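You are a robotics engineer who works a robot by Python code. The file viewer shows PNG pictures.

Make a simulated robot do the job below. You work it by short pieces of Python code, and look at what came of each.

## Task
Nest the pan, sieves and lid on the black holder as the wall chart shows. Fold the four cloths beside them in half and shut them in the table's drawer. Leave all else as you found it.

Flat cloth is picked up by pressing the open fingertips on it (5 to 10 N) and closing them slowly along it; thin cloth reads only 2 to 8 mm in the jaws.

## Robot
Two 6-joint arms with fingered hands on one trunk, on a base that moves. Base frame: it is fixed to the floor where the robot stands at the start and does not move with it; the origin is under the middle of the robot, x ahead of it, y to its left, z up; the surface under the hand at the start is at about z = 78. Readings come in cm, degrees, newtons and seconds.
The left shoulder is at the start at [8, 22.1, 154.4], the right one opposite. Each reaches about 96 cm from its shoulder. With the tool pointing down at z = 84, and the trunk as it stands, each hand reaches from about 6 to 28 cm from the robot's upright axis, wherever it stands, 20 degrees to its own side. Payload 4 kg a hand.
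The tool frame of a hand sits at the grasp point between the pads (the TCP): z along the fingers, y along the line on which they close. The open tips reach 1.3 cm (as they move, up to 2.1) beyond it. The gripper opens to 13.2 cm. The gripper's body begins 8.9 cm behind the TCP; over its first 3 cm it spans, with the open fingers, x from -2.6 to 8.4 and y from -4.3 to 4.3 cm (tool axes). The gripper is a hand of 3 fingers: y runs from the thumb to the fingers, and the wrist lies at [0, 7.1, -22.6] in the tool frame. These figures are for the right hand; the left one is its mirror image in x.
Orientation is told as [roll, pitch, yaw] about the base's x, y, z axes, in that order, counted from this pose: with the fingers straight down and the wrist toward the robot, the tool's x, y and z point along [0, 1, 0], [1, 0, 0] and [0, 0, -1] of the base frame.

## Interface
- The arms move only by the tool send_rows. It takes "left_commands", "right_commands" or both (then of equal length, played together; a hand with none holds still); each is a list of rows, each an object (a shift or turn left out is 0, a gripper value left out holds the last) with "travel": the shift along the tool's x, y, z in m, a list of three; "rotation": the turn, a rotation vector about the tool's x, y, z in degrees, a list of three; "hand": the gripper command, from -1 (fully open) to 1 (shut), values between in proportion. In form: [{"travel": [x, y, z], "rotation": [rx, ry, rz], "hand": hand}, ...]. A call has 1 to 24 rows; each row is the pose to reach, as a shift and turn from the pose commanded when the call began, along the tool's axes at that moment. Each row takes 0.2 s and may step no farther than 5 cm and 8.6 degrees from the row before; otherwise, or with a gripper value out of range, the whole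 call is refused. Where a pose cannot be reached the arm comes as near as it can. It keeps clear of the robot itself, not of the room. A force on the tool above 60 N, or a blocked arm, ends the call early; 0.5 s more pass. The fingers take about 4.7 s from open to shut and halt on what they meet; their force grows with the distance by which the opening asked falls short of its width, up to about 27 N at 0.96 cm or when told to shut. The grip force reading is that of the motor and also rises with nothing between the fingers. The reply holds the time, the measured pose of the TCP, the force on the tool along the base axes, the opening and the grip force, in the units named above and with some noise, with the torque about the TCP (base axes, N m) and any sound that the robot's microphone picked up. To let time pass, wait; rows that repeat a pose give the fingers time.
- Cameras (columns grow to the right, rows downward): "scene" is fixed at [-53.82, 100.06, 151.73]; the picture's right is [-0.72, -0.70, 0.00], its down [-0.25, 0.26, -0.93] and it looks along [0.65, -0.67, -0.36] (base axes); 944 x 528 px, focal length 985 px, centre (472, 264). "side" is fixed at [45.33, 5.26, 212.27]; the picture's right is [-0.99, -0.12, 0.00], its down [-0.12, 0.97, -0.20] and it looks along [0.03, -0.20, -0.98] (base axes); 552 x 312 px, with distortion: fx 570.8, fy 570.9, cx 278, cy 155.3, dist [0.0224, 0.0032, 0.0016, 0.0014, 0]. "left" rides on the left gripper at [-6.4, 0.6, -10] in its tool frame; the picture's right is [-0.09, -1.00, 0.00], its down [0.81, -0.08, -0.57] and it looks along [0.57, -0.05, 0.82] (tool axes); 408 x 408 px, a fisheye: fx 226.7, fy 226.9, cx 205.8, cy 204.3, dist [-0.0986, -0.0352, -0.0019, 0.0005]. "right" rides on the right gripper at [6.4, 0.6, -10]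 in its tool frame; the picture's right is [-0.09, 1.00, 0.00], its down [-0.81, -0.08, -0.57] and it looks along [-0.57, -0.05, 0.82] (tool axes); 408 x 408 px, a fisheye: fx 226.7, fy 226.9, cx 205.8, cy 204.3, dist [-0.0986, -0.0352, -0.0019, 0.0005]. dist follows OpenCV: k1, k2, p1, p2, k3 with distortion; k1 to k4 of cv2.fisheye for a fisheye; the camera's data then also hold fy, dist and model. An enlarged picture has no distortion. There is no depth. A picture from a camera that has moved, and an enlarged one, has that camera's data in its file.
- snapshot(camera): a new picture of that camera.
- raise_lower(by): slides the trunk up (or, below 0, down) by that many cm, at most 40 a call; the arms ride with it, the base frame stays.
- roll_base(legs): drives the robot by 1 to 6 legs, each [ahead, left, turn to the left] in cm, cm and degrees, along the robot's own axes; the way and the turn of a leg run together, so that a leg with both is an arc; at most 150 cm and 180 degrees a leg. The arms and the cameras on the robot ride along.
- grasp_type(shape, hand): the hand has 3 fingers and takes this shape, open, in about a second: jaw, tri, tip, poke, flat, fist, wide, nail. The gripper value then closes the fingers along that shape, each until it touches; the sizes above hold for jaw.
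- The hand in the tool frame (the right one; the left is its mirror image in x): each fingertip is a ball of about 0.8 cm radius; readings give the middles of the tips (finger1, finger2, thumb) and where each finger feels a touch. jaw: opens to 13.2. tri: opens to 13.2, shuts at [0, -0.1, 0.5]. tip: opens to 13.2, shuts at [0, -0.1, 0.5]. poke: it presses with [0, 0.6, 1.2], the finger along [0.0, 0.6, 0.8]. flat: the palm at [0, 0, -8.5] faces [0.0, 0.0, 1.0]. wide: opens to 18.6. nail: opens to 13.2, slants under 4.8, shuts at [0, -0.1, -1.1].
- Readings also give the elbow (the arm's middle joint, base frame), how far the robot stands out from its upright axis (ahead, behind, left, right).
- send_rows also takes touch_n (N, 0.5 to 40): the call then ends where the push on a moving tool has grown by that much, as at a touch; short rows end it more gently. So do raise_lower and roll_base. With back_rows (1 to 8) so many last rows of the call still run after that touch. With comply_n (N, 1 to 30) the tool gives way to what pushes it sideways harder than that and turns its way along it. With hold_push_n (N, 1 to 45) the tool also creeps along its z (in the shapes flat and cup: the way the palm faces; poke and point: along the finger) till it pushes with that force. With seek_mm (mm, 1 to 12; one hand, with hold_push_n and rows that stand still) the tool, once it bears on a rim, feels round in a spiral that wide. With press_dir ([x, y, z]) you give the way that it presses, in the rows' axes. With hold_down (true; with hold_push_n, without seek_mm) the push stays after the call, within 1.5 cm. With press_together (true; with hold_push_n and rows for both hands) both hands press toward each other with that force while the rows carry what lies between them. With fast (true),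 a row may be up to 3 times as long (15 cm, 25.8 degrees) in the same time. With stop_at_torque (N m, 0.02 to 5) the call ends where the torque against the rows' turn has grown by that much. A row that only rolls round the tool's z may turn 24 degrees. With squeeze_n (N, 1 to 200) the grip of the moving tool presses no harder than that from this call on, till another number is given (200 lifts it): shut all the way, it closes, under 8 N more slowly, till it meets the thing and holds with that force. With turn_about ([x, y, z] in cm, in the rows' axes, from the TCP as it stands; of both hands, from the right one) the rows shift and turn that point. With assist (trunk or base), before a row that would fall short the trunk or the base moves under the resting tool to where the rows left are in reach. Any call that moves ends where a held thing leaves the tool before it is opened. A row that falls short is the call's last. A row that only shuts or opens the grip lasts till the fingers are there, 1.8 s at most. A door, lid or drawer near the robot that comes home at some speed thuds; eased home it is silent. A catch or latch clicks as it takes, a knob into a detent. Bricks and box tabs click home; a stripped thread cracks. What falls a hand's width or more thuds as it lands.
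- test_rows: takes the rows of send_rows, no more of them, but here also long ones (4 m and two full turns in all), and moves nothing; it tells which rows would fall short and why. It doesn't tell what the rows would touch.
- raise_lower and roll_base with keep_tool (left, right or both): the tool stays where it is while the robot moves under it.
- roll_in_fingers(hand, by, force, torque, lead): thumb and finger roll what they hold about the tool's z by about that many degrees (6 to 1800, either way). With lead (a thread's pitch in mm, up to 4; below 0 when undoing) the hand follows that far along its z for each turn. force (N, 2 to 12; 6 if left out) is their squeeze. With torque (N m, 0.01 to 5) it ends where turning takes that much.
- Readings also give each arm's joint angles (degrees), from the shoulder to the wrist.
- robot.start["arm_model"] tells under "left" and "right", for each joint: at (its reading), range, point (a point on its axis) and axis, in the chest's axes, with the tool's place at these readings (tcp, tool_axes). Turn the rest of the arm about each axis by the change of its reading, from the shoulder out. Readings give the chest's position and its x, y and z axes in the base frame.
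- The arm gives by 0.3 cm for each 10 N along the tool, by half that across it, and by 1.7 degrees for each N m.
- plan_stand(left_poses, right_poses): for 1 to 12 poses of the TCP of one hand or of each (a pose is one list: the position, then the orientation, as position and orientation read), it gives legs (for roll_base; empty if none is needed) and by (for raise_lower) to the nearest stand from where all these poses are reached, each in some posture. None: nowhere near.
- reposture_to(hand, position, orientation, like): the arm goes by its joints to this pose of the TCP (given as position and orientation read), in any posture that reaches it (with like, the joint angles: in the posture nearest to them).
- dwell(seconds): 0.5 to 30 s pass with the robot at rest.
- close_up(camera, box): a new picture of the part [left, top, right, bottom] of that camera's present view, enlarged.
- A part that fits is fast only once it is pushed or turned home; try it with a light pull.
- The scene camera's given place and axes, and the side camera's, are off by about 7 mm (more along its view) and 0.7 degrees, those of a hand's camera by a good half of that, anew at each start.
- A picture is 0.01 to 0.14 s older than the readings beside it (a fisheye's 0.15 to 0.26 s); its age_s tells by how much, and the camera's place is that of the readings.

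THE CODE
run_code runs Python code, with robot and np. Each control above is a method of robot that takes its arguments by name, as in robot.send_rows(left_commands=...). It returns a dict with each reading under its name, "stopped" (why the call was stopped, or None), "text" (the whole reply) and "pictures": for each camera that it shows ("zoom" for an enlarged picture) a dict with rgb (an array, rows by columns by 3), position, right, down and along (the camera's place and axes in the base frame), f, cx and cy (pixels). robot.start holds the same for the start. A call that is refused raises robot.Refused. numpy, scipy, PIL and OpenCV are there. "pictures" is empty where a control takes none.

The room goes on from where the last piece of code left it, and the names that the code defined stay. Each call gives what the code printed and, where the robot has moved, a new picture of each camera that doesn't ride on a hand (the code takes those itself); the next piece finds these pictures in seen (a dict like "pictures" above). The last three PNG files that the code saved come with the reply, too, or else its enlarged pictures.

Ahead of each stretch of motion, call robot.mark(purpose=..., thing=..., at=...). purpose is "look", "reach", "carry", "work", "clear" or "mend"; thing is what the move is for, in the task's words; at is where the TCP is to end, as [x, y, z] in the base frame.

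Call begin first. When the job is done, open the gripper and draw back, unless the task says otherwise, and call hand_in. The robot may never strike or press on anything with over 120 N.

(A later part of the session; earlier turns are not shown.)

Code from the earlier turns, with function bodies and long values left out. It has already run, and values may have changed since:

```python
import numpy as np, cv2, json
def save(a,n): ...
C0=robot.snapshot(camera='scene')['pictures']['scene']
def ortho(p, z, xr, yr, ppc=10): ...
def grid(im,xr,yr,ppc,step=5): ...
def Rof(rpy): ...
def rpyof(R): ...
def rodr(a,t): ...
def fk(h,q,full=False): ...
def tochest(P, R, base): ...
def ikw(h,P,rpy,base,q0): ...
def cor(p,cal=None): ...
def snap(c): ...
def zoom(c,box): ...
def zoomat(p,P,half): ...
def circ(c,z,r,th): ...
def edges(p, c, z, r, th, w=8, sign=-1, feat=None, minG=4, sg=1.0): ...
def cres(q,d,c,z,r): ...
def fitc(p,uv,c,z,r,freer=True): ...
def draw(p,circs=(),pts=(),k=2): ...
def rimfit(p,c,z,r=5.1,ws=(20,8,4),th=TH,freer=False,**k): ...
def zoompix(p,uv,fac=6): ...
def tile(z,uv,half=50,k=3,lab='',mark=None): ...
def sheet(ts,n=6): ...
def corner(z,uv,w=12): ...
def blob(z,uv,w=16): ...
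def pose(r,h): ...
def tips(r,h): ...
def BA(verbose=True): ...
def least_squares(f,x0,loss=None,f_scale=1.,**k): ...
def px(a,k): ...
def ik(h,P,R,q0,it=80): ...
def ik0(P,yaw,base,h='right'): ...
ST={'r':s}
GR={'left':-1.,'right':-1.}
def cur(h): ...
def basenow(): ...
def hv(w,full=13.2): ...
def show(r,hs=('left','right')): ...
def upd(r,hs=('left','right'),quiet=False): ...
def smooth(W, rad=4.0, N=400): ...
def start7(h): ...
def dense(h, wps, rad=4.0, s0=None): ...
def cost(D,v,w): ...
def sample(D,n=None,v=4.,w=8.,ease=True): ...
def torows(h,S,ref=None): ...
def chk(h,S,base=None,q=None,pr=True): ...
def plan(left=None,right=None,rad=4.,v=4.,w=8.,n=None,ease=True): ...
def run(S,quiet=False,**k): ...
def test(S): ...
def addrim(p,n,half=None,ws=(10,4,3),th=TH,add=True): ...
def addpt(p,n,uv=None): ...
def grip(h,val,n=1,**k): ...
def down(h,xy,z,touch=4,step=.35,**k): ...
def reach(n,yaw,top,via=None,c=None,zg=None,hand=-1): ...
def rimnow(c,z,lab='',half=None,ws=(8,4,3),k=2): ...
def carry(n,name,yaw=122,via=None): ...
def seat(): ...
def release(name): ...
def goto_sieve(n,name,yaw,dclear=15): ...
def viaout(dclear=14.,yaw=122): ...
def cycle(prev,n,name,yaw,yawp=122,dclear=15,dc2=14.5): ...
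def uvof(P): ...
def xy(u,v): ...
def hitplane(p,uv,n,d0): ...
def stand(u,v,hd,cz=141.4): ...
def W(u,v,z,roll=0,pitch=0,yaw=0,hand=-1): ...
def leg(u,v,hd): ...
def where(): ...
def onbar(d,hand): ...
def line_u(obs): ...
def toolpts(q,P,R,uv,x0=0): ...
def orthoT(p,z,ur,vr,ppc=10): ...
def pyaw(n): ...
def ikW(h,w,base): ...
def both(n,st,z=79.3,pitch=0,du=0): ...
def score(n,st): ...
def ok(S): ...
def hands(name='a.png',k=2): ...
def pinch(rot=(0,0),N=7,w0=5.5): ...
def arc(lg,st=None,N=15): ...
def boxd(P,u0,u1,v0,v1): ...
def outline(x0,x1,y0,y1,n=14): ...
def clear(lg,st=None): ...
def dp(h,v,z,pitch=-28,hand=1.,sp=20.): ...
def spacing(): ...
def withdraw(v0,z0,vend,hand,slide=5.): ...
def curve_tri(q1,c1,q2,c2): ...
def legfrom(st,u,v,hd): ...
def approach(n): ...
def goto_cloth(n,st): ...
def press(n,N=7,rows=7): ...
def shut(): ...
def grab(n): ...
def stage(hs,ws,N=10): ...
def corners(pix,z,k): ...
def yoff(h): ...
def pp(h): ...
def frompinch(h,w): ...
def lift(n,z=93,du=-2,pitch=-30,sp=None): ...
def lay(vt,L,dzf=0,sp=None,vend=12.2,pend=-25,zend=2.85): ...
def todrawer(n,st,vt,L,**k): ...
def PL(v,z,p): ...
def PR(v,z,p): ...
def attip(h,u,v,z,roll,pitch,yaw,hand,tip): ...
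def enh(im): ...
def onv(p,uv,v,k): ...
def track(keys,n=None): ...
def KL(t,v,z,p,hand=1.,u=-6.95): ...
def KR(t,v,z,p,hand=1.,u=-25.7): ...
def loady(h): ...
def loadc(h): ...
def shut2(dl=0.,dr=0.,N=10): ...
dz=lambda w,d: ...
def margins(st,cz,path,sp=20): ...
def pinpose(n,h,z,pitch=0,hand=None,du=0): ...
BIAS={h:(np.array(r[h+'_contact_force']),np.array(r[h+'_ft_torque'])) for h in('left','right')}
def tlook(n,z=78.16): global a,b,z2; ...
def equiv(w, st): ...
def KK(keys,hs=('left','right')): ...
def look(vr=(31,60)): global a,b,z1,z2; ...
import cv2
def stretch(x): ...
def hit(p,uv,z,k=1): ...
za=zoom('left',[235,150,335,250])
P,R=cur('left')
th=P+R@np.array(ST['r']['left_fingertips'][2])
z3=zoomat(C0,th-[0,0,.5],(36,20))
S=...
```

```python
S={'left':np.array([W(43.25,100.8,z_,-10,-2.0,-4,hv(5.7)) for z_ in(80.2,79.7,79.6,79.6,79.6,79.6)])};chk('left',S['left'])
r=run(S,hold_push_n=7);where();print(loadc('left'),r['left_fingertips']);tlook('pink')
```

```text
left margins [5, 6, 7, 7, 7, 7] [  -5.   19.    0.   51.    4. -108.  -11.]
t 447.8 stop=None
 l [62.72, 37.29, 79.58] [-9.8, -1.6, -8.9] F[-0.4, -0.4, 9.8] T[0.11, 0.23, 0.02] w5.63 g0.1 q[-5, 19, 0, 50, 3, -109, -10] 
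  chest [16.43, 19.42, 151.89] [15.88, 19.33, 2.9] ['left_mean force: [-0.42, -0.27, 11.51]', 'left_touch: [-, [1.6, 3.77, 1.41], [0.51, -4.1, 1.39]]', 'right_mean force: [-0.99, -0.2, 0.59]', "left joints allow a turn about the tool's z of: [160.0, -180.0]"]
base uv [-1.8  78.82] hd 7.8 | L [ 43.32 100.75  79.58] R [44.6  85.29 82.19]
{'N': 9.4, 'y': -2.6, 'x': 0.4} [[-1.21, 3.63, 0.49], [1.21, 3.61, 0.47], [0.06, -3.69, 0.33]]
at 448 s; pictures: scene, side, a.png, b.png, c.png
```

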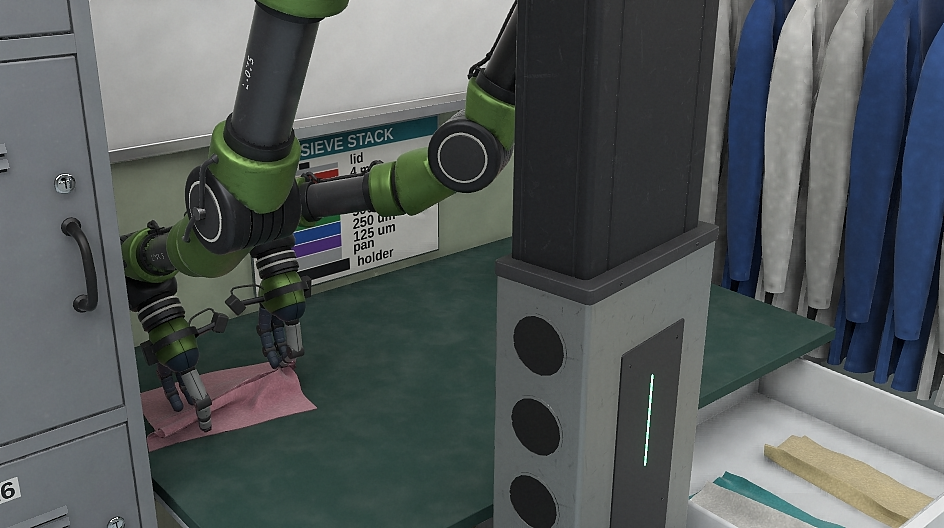

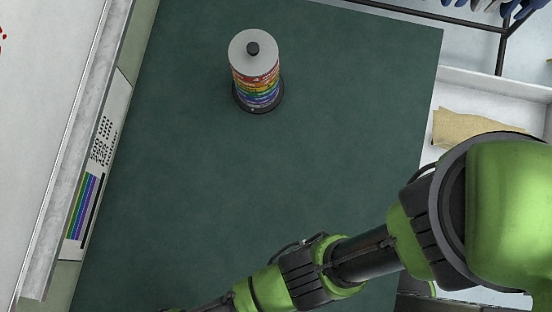

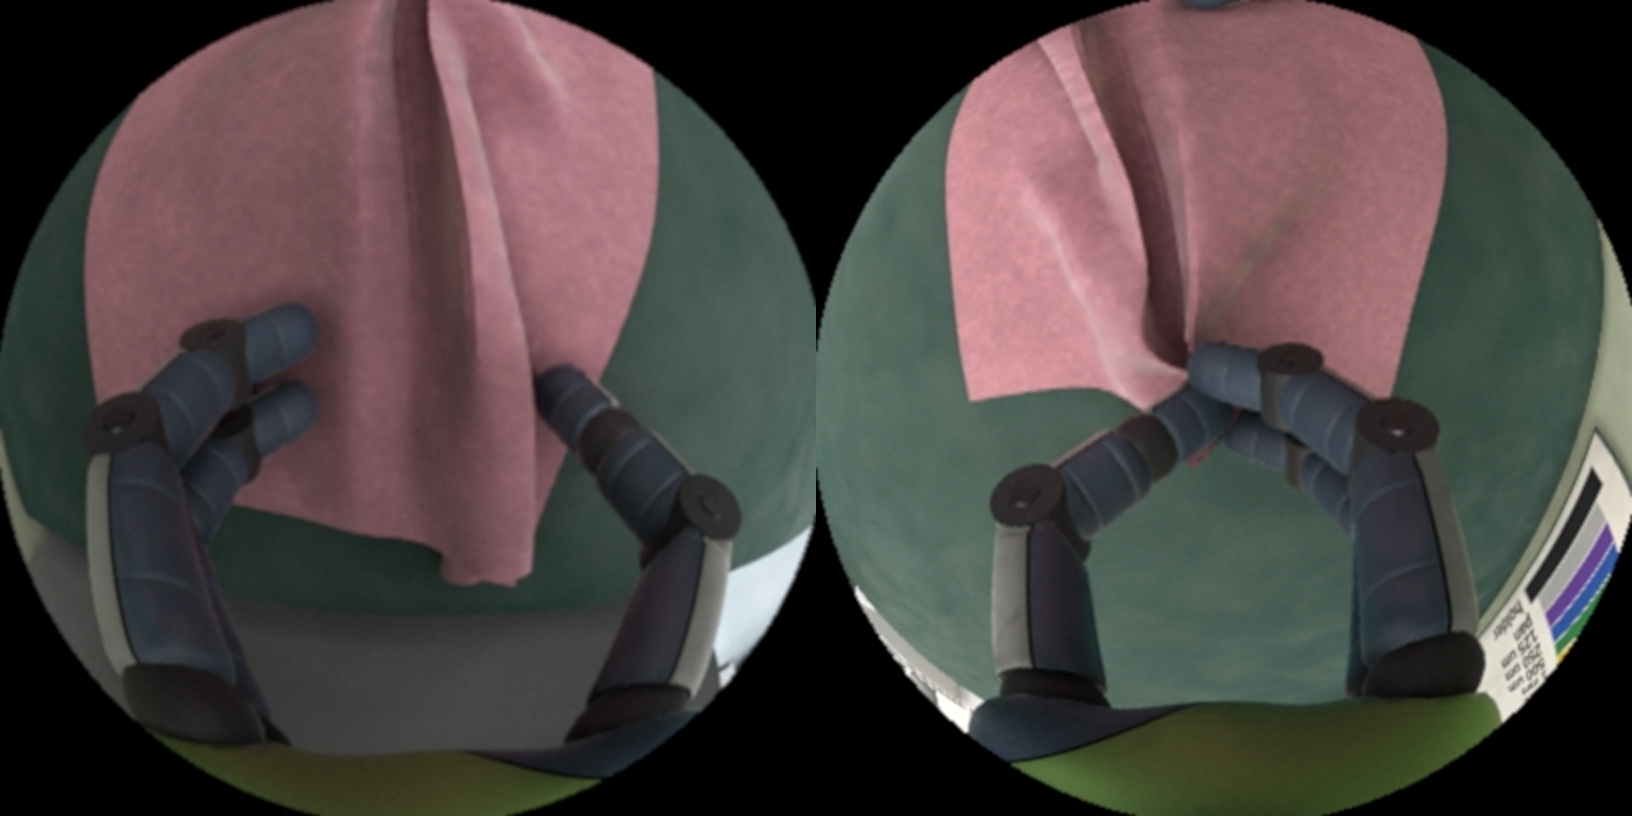

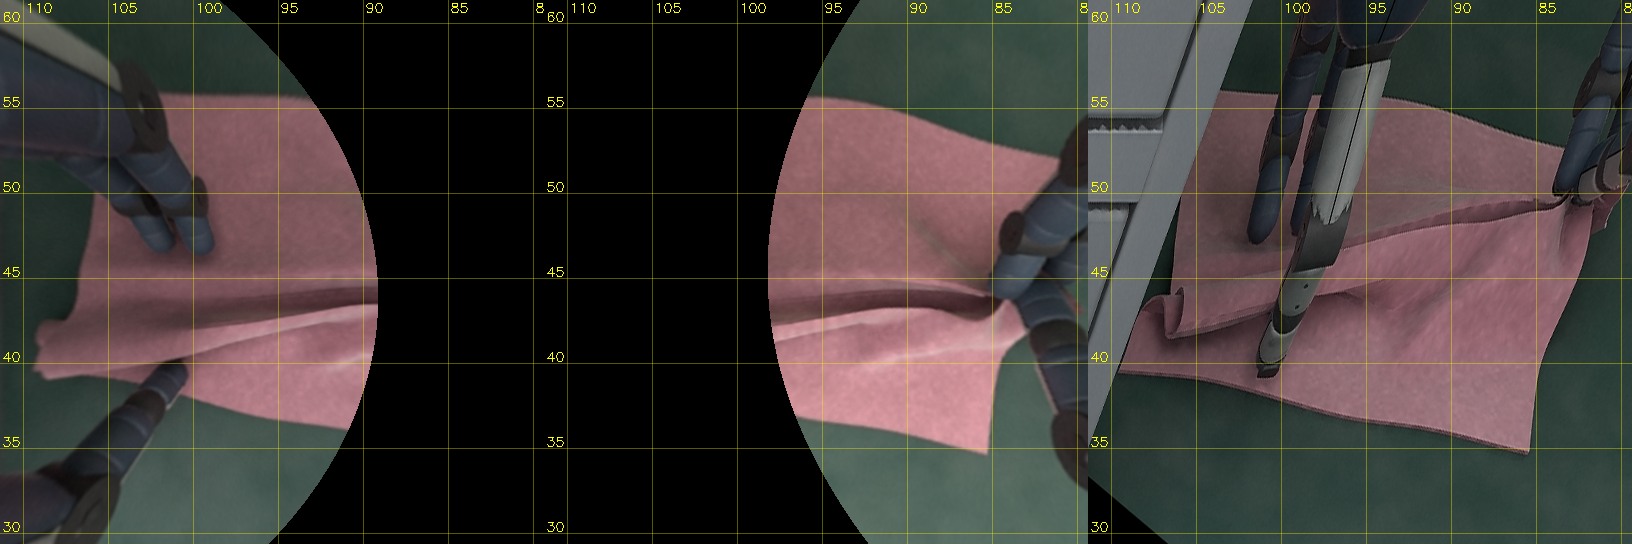

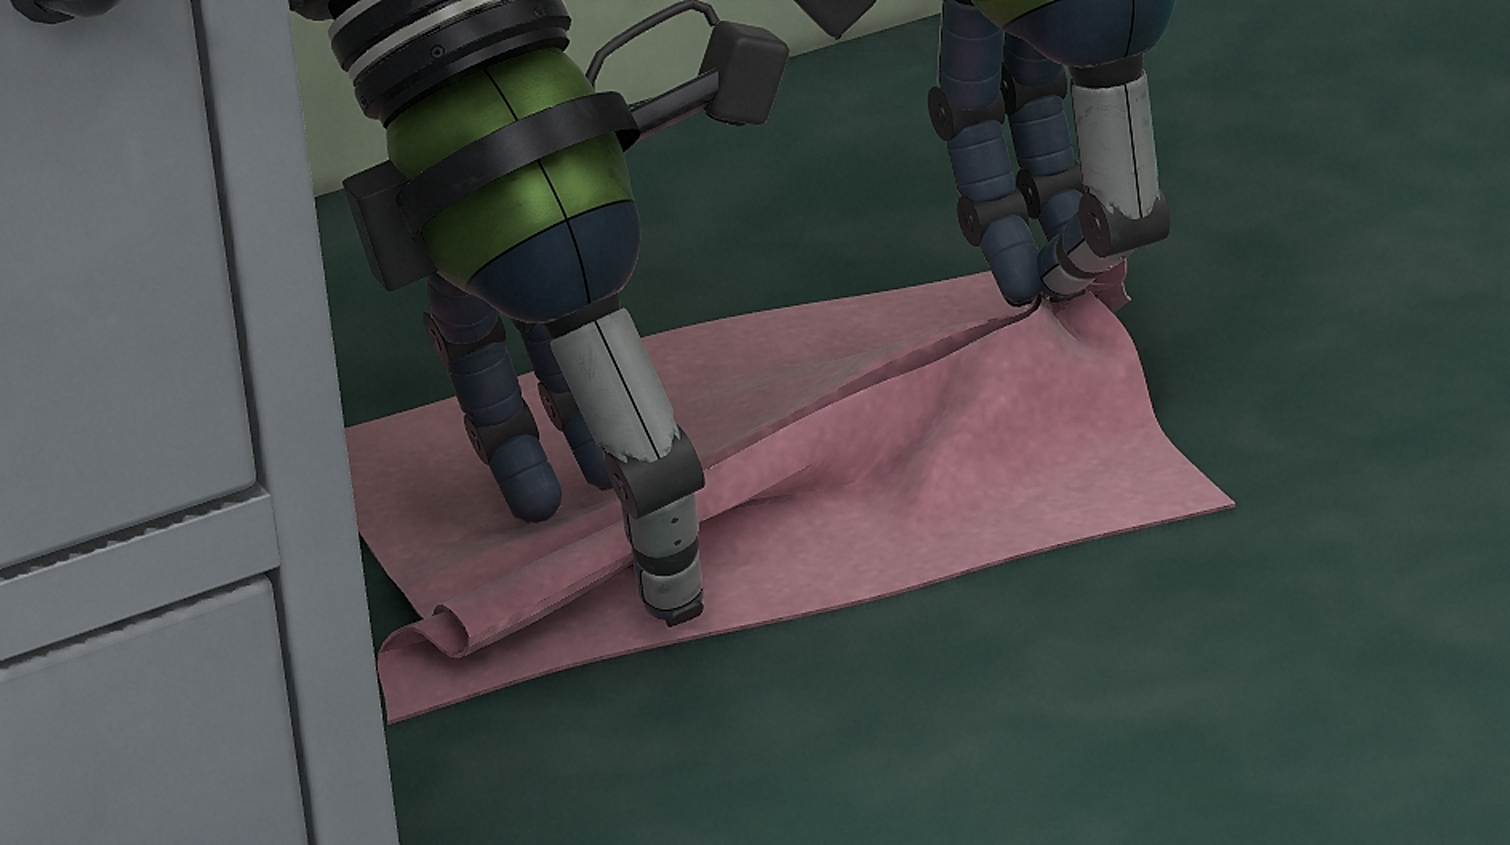

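```python
rows=[{'travel':[0,-0.008*f,0],'rotation':[0.4+0.8*f,0,0],'hand':hv(5.7+7.0*f)} for f in np.r_[0,np.linspace(0.1,1,12),1,1]]
r=robot.send_rows(left_commands=rows,hold_push_n=8);GR['left']=rows[-1]['hand'];upd(r);where();print(loadc('left'),r['left_fingertips'],r['right_fingertips']);tlook('pink')
```

```text
t 451.5 stop=None
 l [61.83, 37.4, 79.3] [-9.9, -0.6, -8.9] F[-1.0, 0.3, 10.1] T[0.17, 0.19, -0.02] w12.74 g3.8 q[-5, 19, 0, 50, 3, -109, -10]
 r [62.62, 21.81, 82.22] [0.3, -7.9, -8.1] F[-1.6, 0.0, 0.0] T[0.04, -0.27, 0.0] w0.80 g27.5 q[-27, 18, 0, 59, 20, -102, 37] 
  chest [16.35, 19.45, 151.9] [15.88, 19.33, 2.9] ['left_mean force: [0.34, -0.3, 6.62]', 'left_touch: [-, [1.29, 7.41, 1.17], [0.13, -7.36, 1.25]]', 'right_mean force: [-1.54, 0.05, -0.15]', "left joints allow a turn about the tool's z of: [160.0, -180.0]"]
base uv [-1.8  78.82] hd 7.8 | L [ 42.42 100.79  79.3 ] R [44.55 85.32 82.22]
{'N': 9.8, 'y': -2.3, 'x': 1.1} [[-1.19, 6.44, 0.69], [1.18, 7.41, 0.47], [0.01, -7.29, 0.36]] [[1.17, 0.06, 0.17], [-1.24, 0.67, 0.3], [0.01, -0.56, -0.1]]
at 452 s; pictures: scene, side, a.png, b.png, c.png
```

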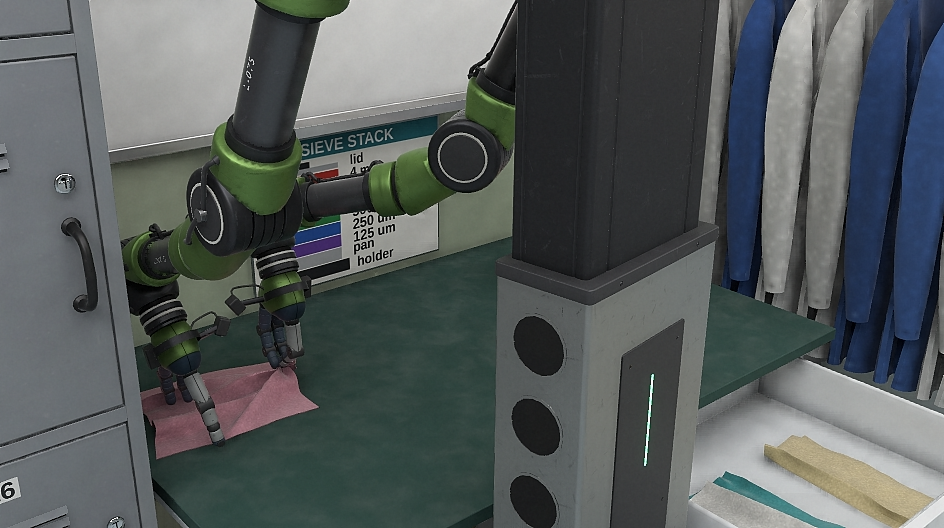

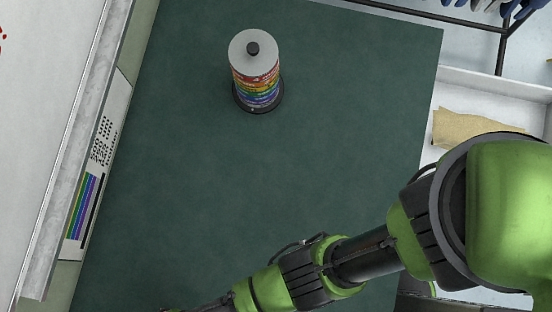

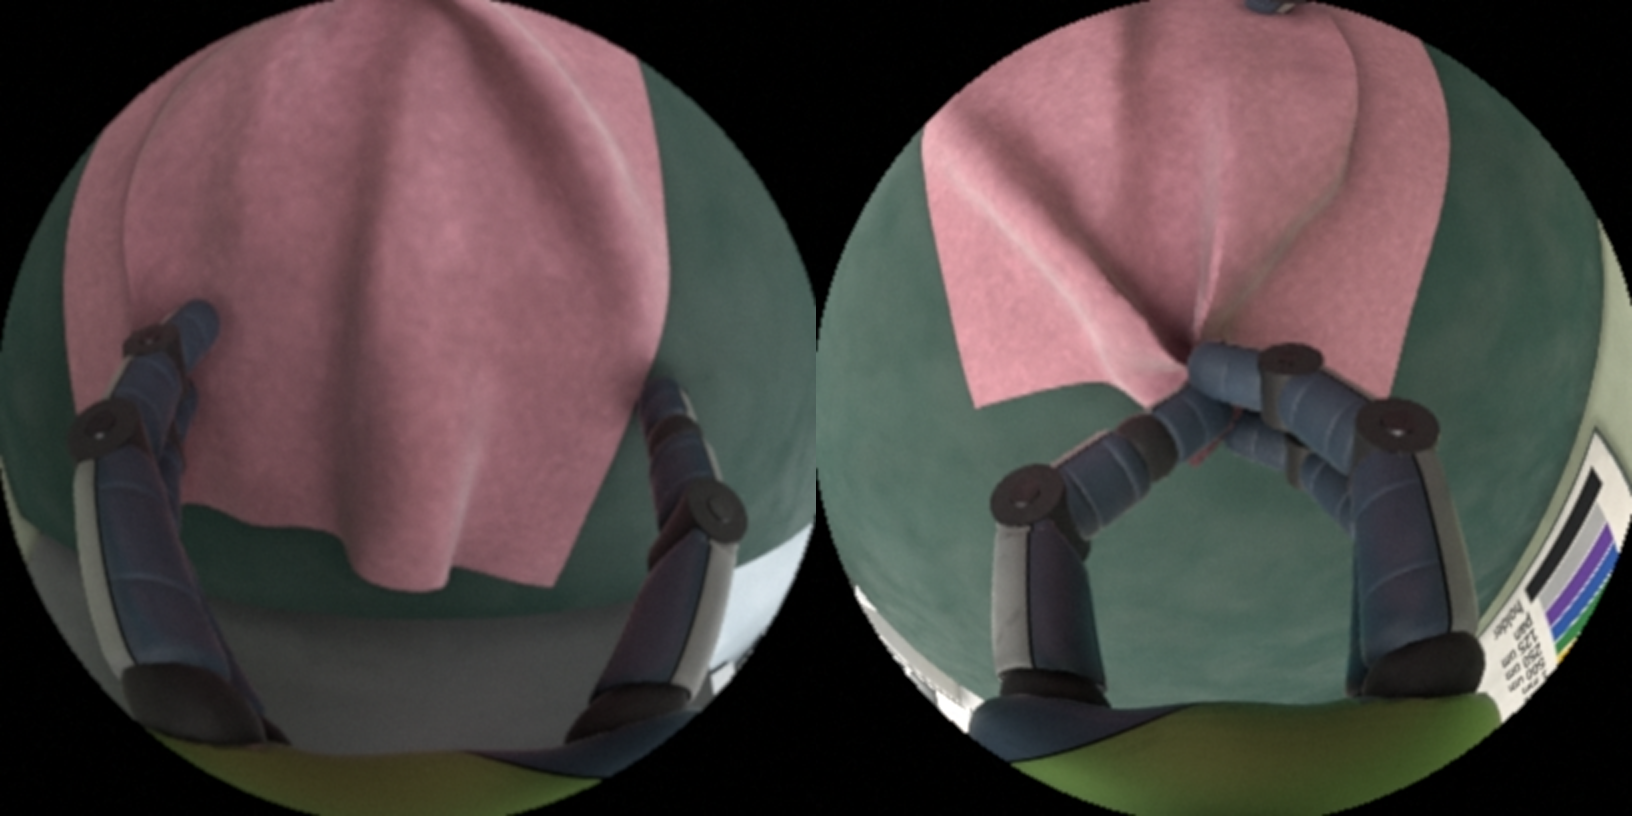

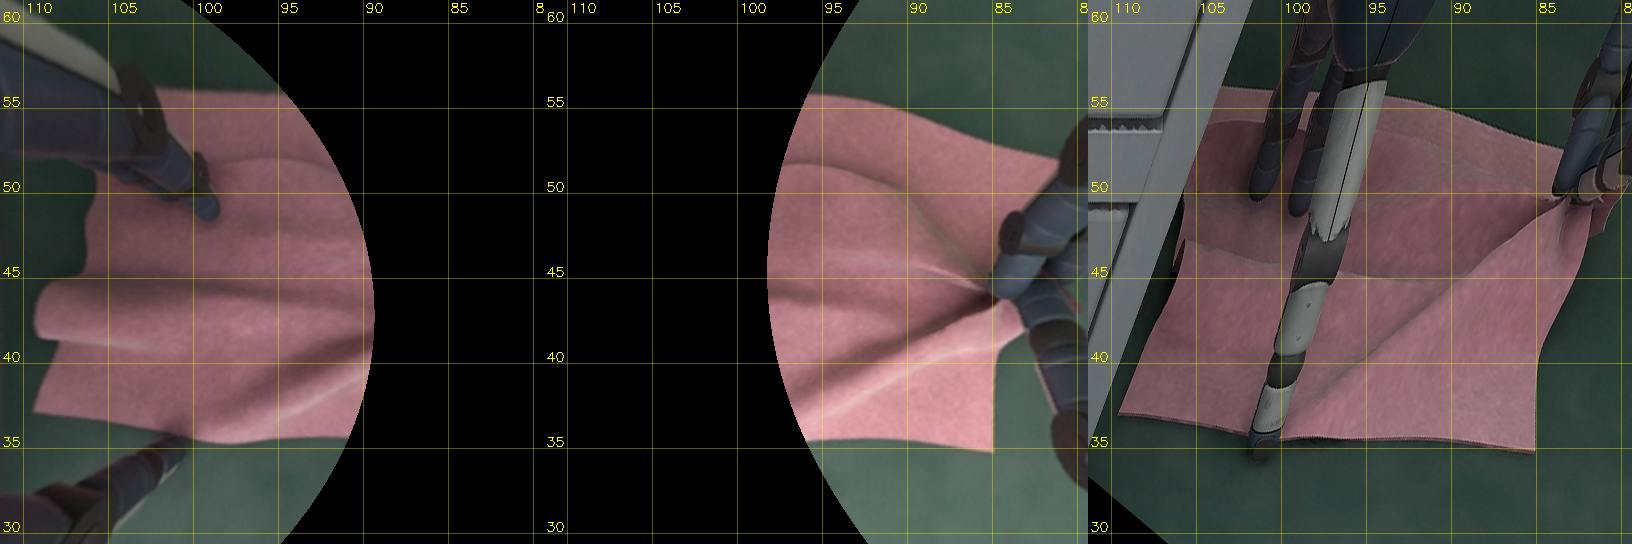

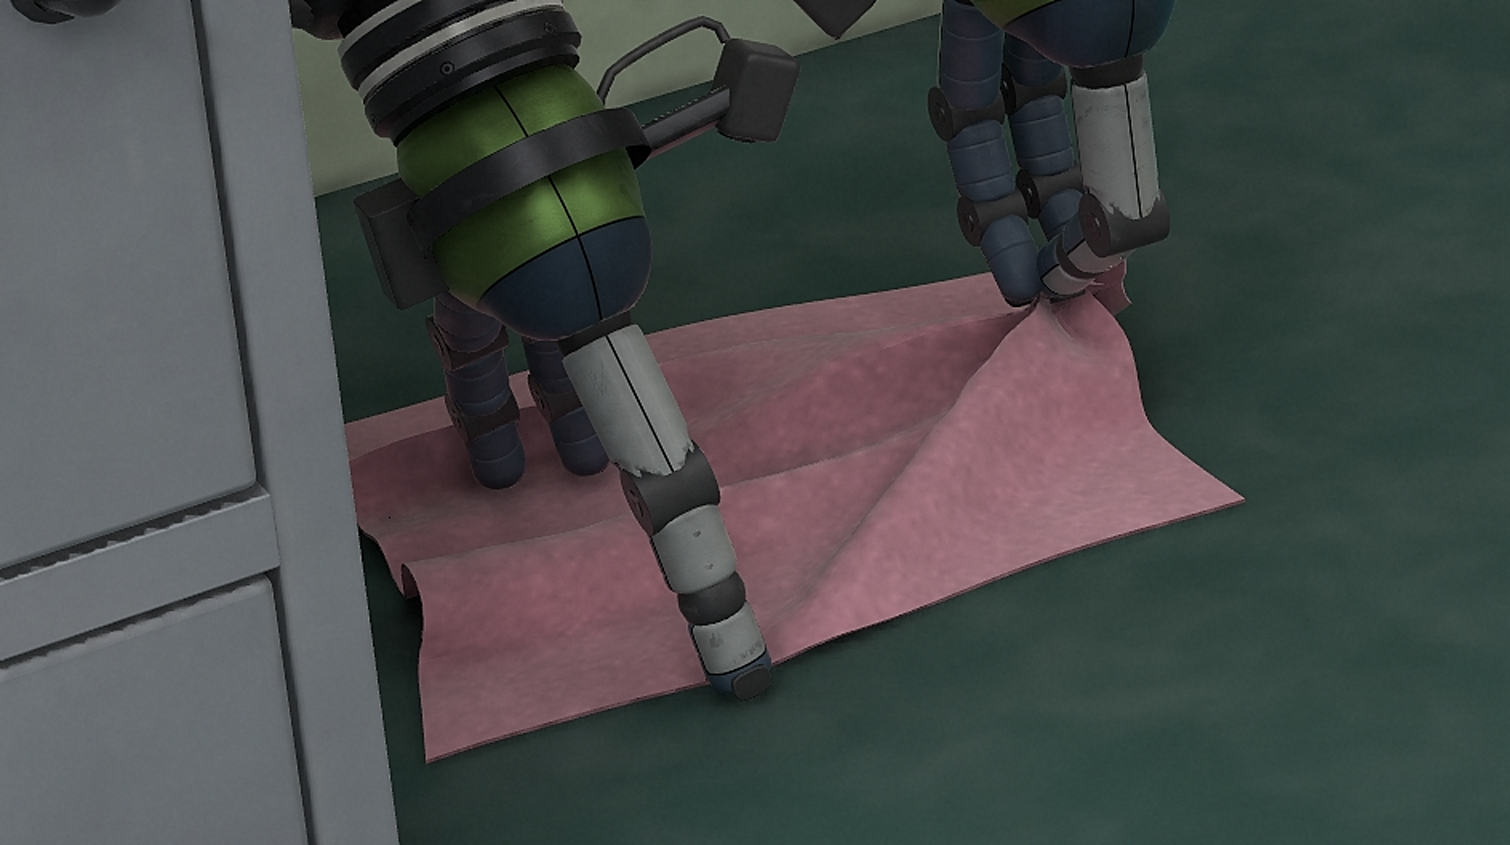

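```python
def tips2(th,fi,z,pitch=-.3,roll=0):
    th,fi=np.array(th,float),np.array(fi,float);d=fi-th;c=(th+fi)/2
    return W(c[0],c[1],z,roll,pitch,np.degrees(np.arctan2(d[1],d[0])),hv(np.linalg.norm(d)-1.7))
FI=(49.7,103.7)
w1=np.array(tips2((39.7,105.9),FI,80.2,-.6))
w0=start7('left');w0[2]=81.1;w0[4]=-2;w0[3]=-8
wm=np.array(tips2((39.2,105.3),(49.7,103.5),81.2,-2,-1))
S=track({'left':[(2,w0),(7,wm),(10,w1)]})
if ok(S):
    r=run(S);where();print(r['left_fingertips'],r['right_fingertips']);tlook('pink')
    BIAS['left']=(np.array(r['left_contact_force']),np.array(r['left_ft_torque']))
```

```text
left margins [4, 3, 3, 3, 4, 4, 5, 5, 6, 7] [  -6.   22.    0.   47.   -9. -108.  -14.]
every row is in reach
t 454.2 stop=None
 l [64.54, 41.16, 79.95] [0.1, -0.7, -17.6] F[-0.1, -0.4, 0.2] T[0.04, -0.04, 0.02] w8.51 g0.1 q[-6, 21, 0, 48, -10, -108, -14] 
  chest [16.56, 19.46, 151.89] [15.88, 19.33, 2.9] ["left joints allow a turn about the tool's z of: [160.0, -190.0]"]
base uv [-1.8  78.82] hd 7.8 | L [ 44.8  104.77  79.95] R [44.62 85.32 82.18]
[[-1.23, 5.08, 0.45], [1.16, 5.0, 0.52], [0.05, -5.21, 0.44]] [[1.17, 0.06, 0.17], [-1.24, 0.67, 0.3], [0.01, -0.56, -0.1]]
at 454 s; pictures: scene, side, a.png, b.png, c.png
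```

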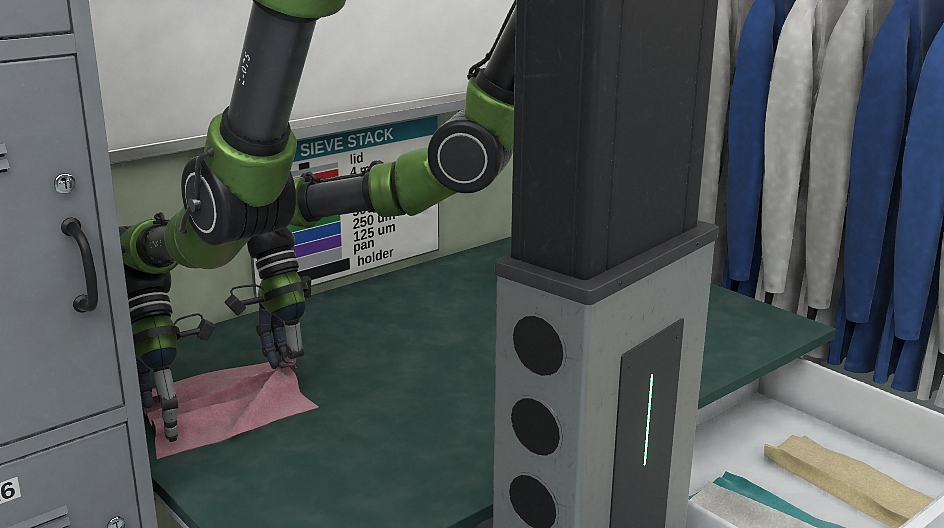

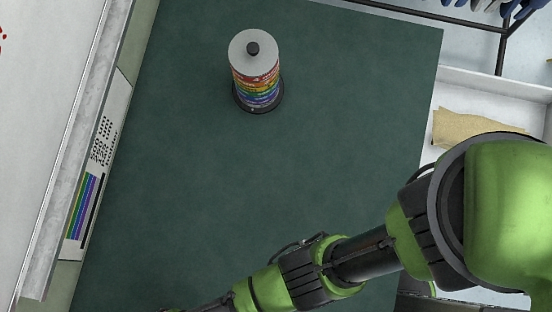

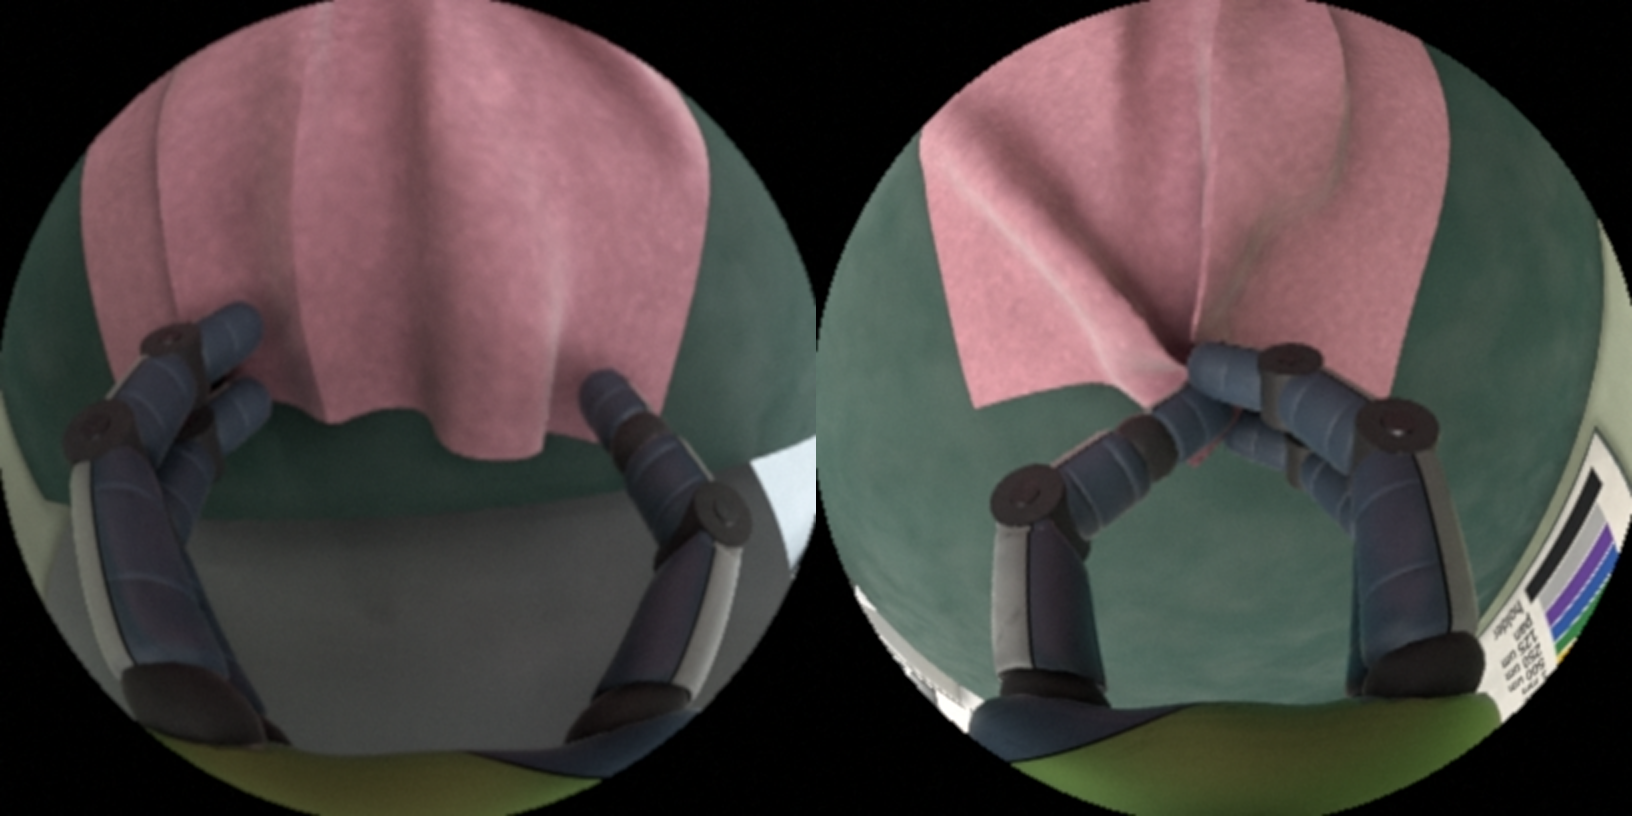

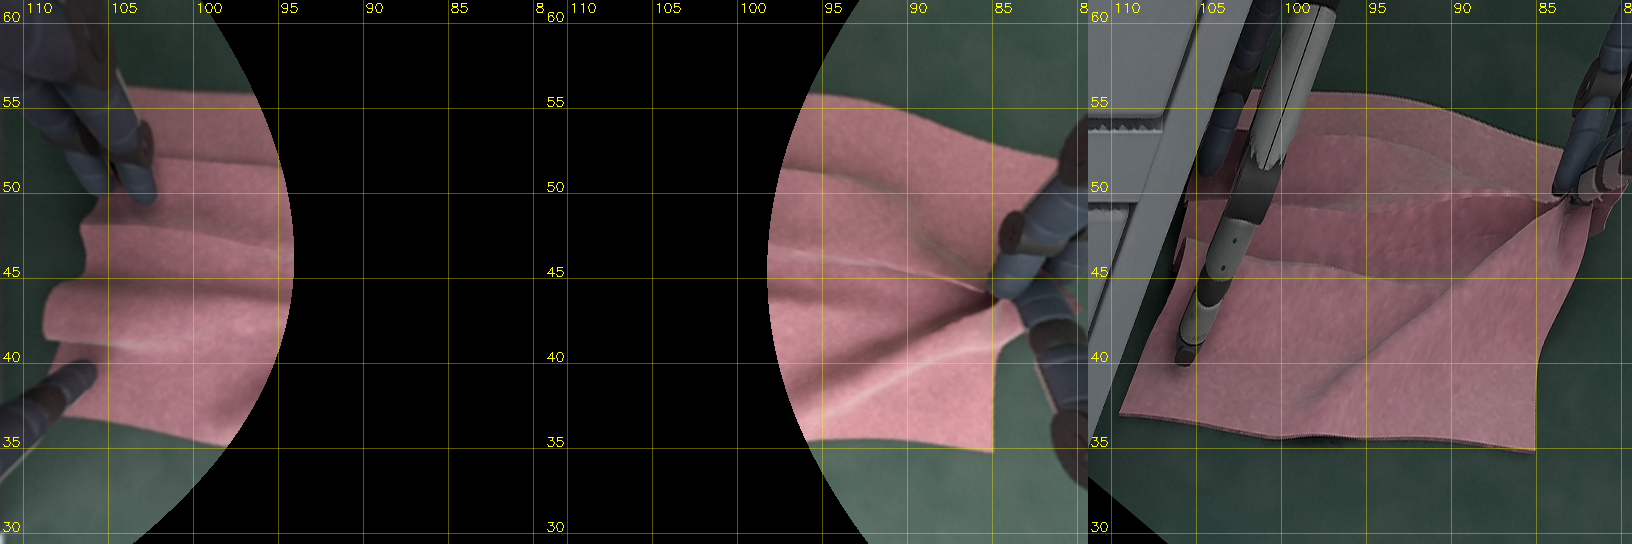

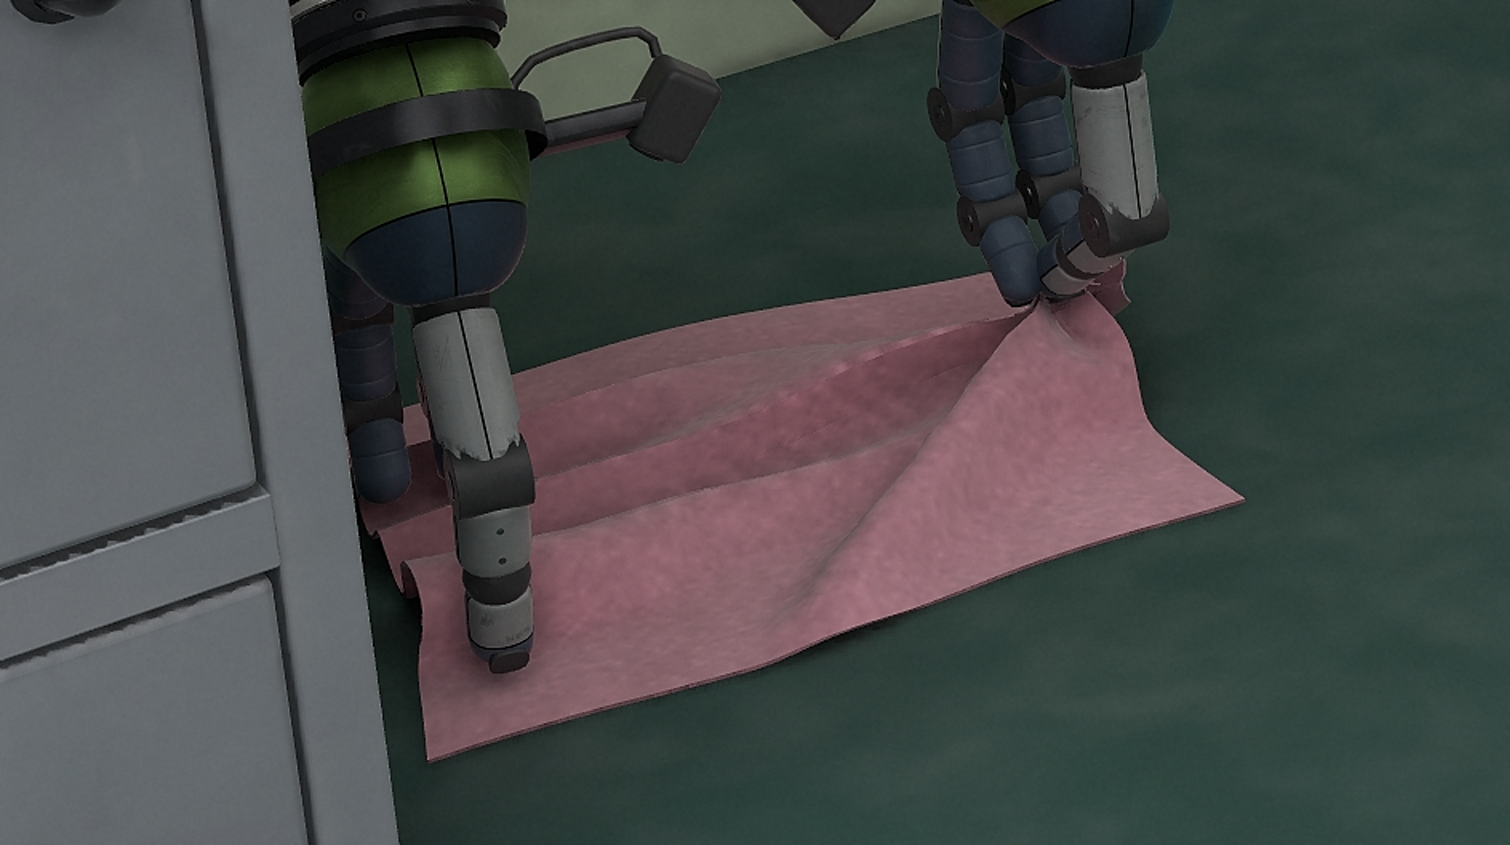

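```python
S={'left':np.array([tips2((39.7,105.9),FI,79.45,-.3)]*4+[tips2((39.7-3.5*f,105.9-1.2*f),FI,79.45-.15*f,-.3) for f in np.r_[np.linspace(.1,1,9),1,1]])};chk('left',S['left'])
r=run(S,hold_push_n=8);where();print(loadc('left'),r['left_fingertips'],r['right_fingertips']);tlook('pink')
```

```text
left margins [9, 9, 9, 9, 9, 8, 8, 8, 8, 7, 7, 7, 7, 7, 7] [  -6.   19.    0.   50.   -4. -108.   -6.]
t 457.9 stop=None
 l [62.69, 40.77, 79.44] [0.0, -0.2, -9.2] F[0.7, 0.4, 11.4] T[0.06, 0.09, -0.08] w11.42 g2.9 q[-6, 19, 0, 50, -4, -109, -6] 
  chest [16.39, 19.42, 151.9] [15.88, 19.33, 2.9] ['left_mean force: [1.01, 0.77, 10.71]', 'right_mean force: [-0.98, 0.19, 0.18]', "left joints allow a turn about the tool's z of: [160.0, -180.0]"]
base uv [-1.8  78.82] hd 7.8 | L [ 42.99 104.22  79.44] R [44.58 85.29 82.2 ]
{'N': 11.2, 'y': -1.2, 'x': -0.0} [[-1.23, 6.12, 0.55], [1.2, 6.38, 0.6], [0.01, -6.29, 0.47]] [[1.17, 0.06, 0.17], [-1.24, 0.67, 0.3], [0.01, -0.56, -0.1]]
at 458 s; pictures: scene, side, a.png, b.png, c.png
```

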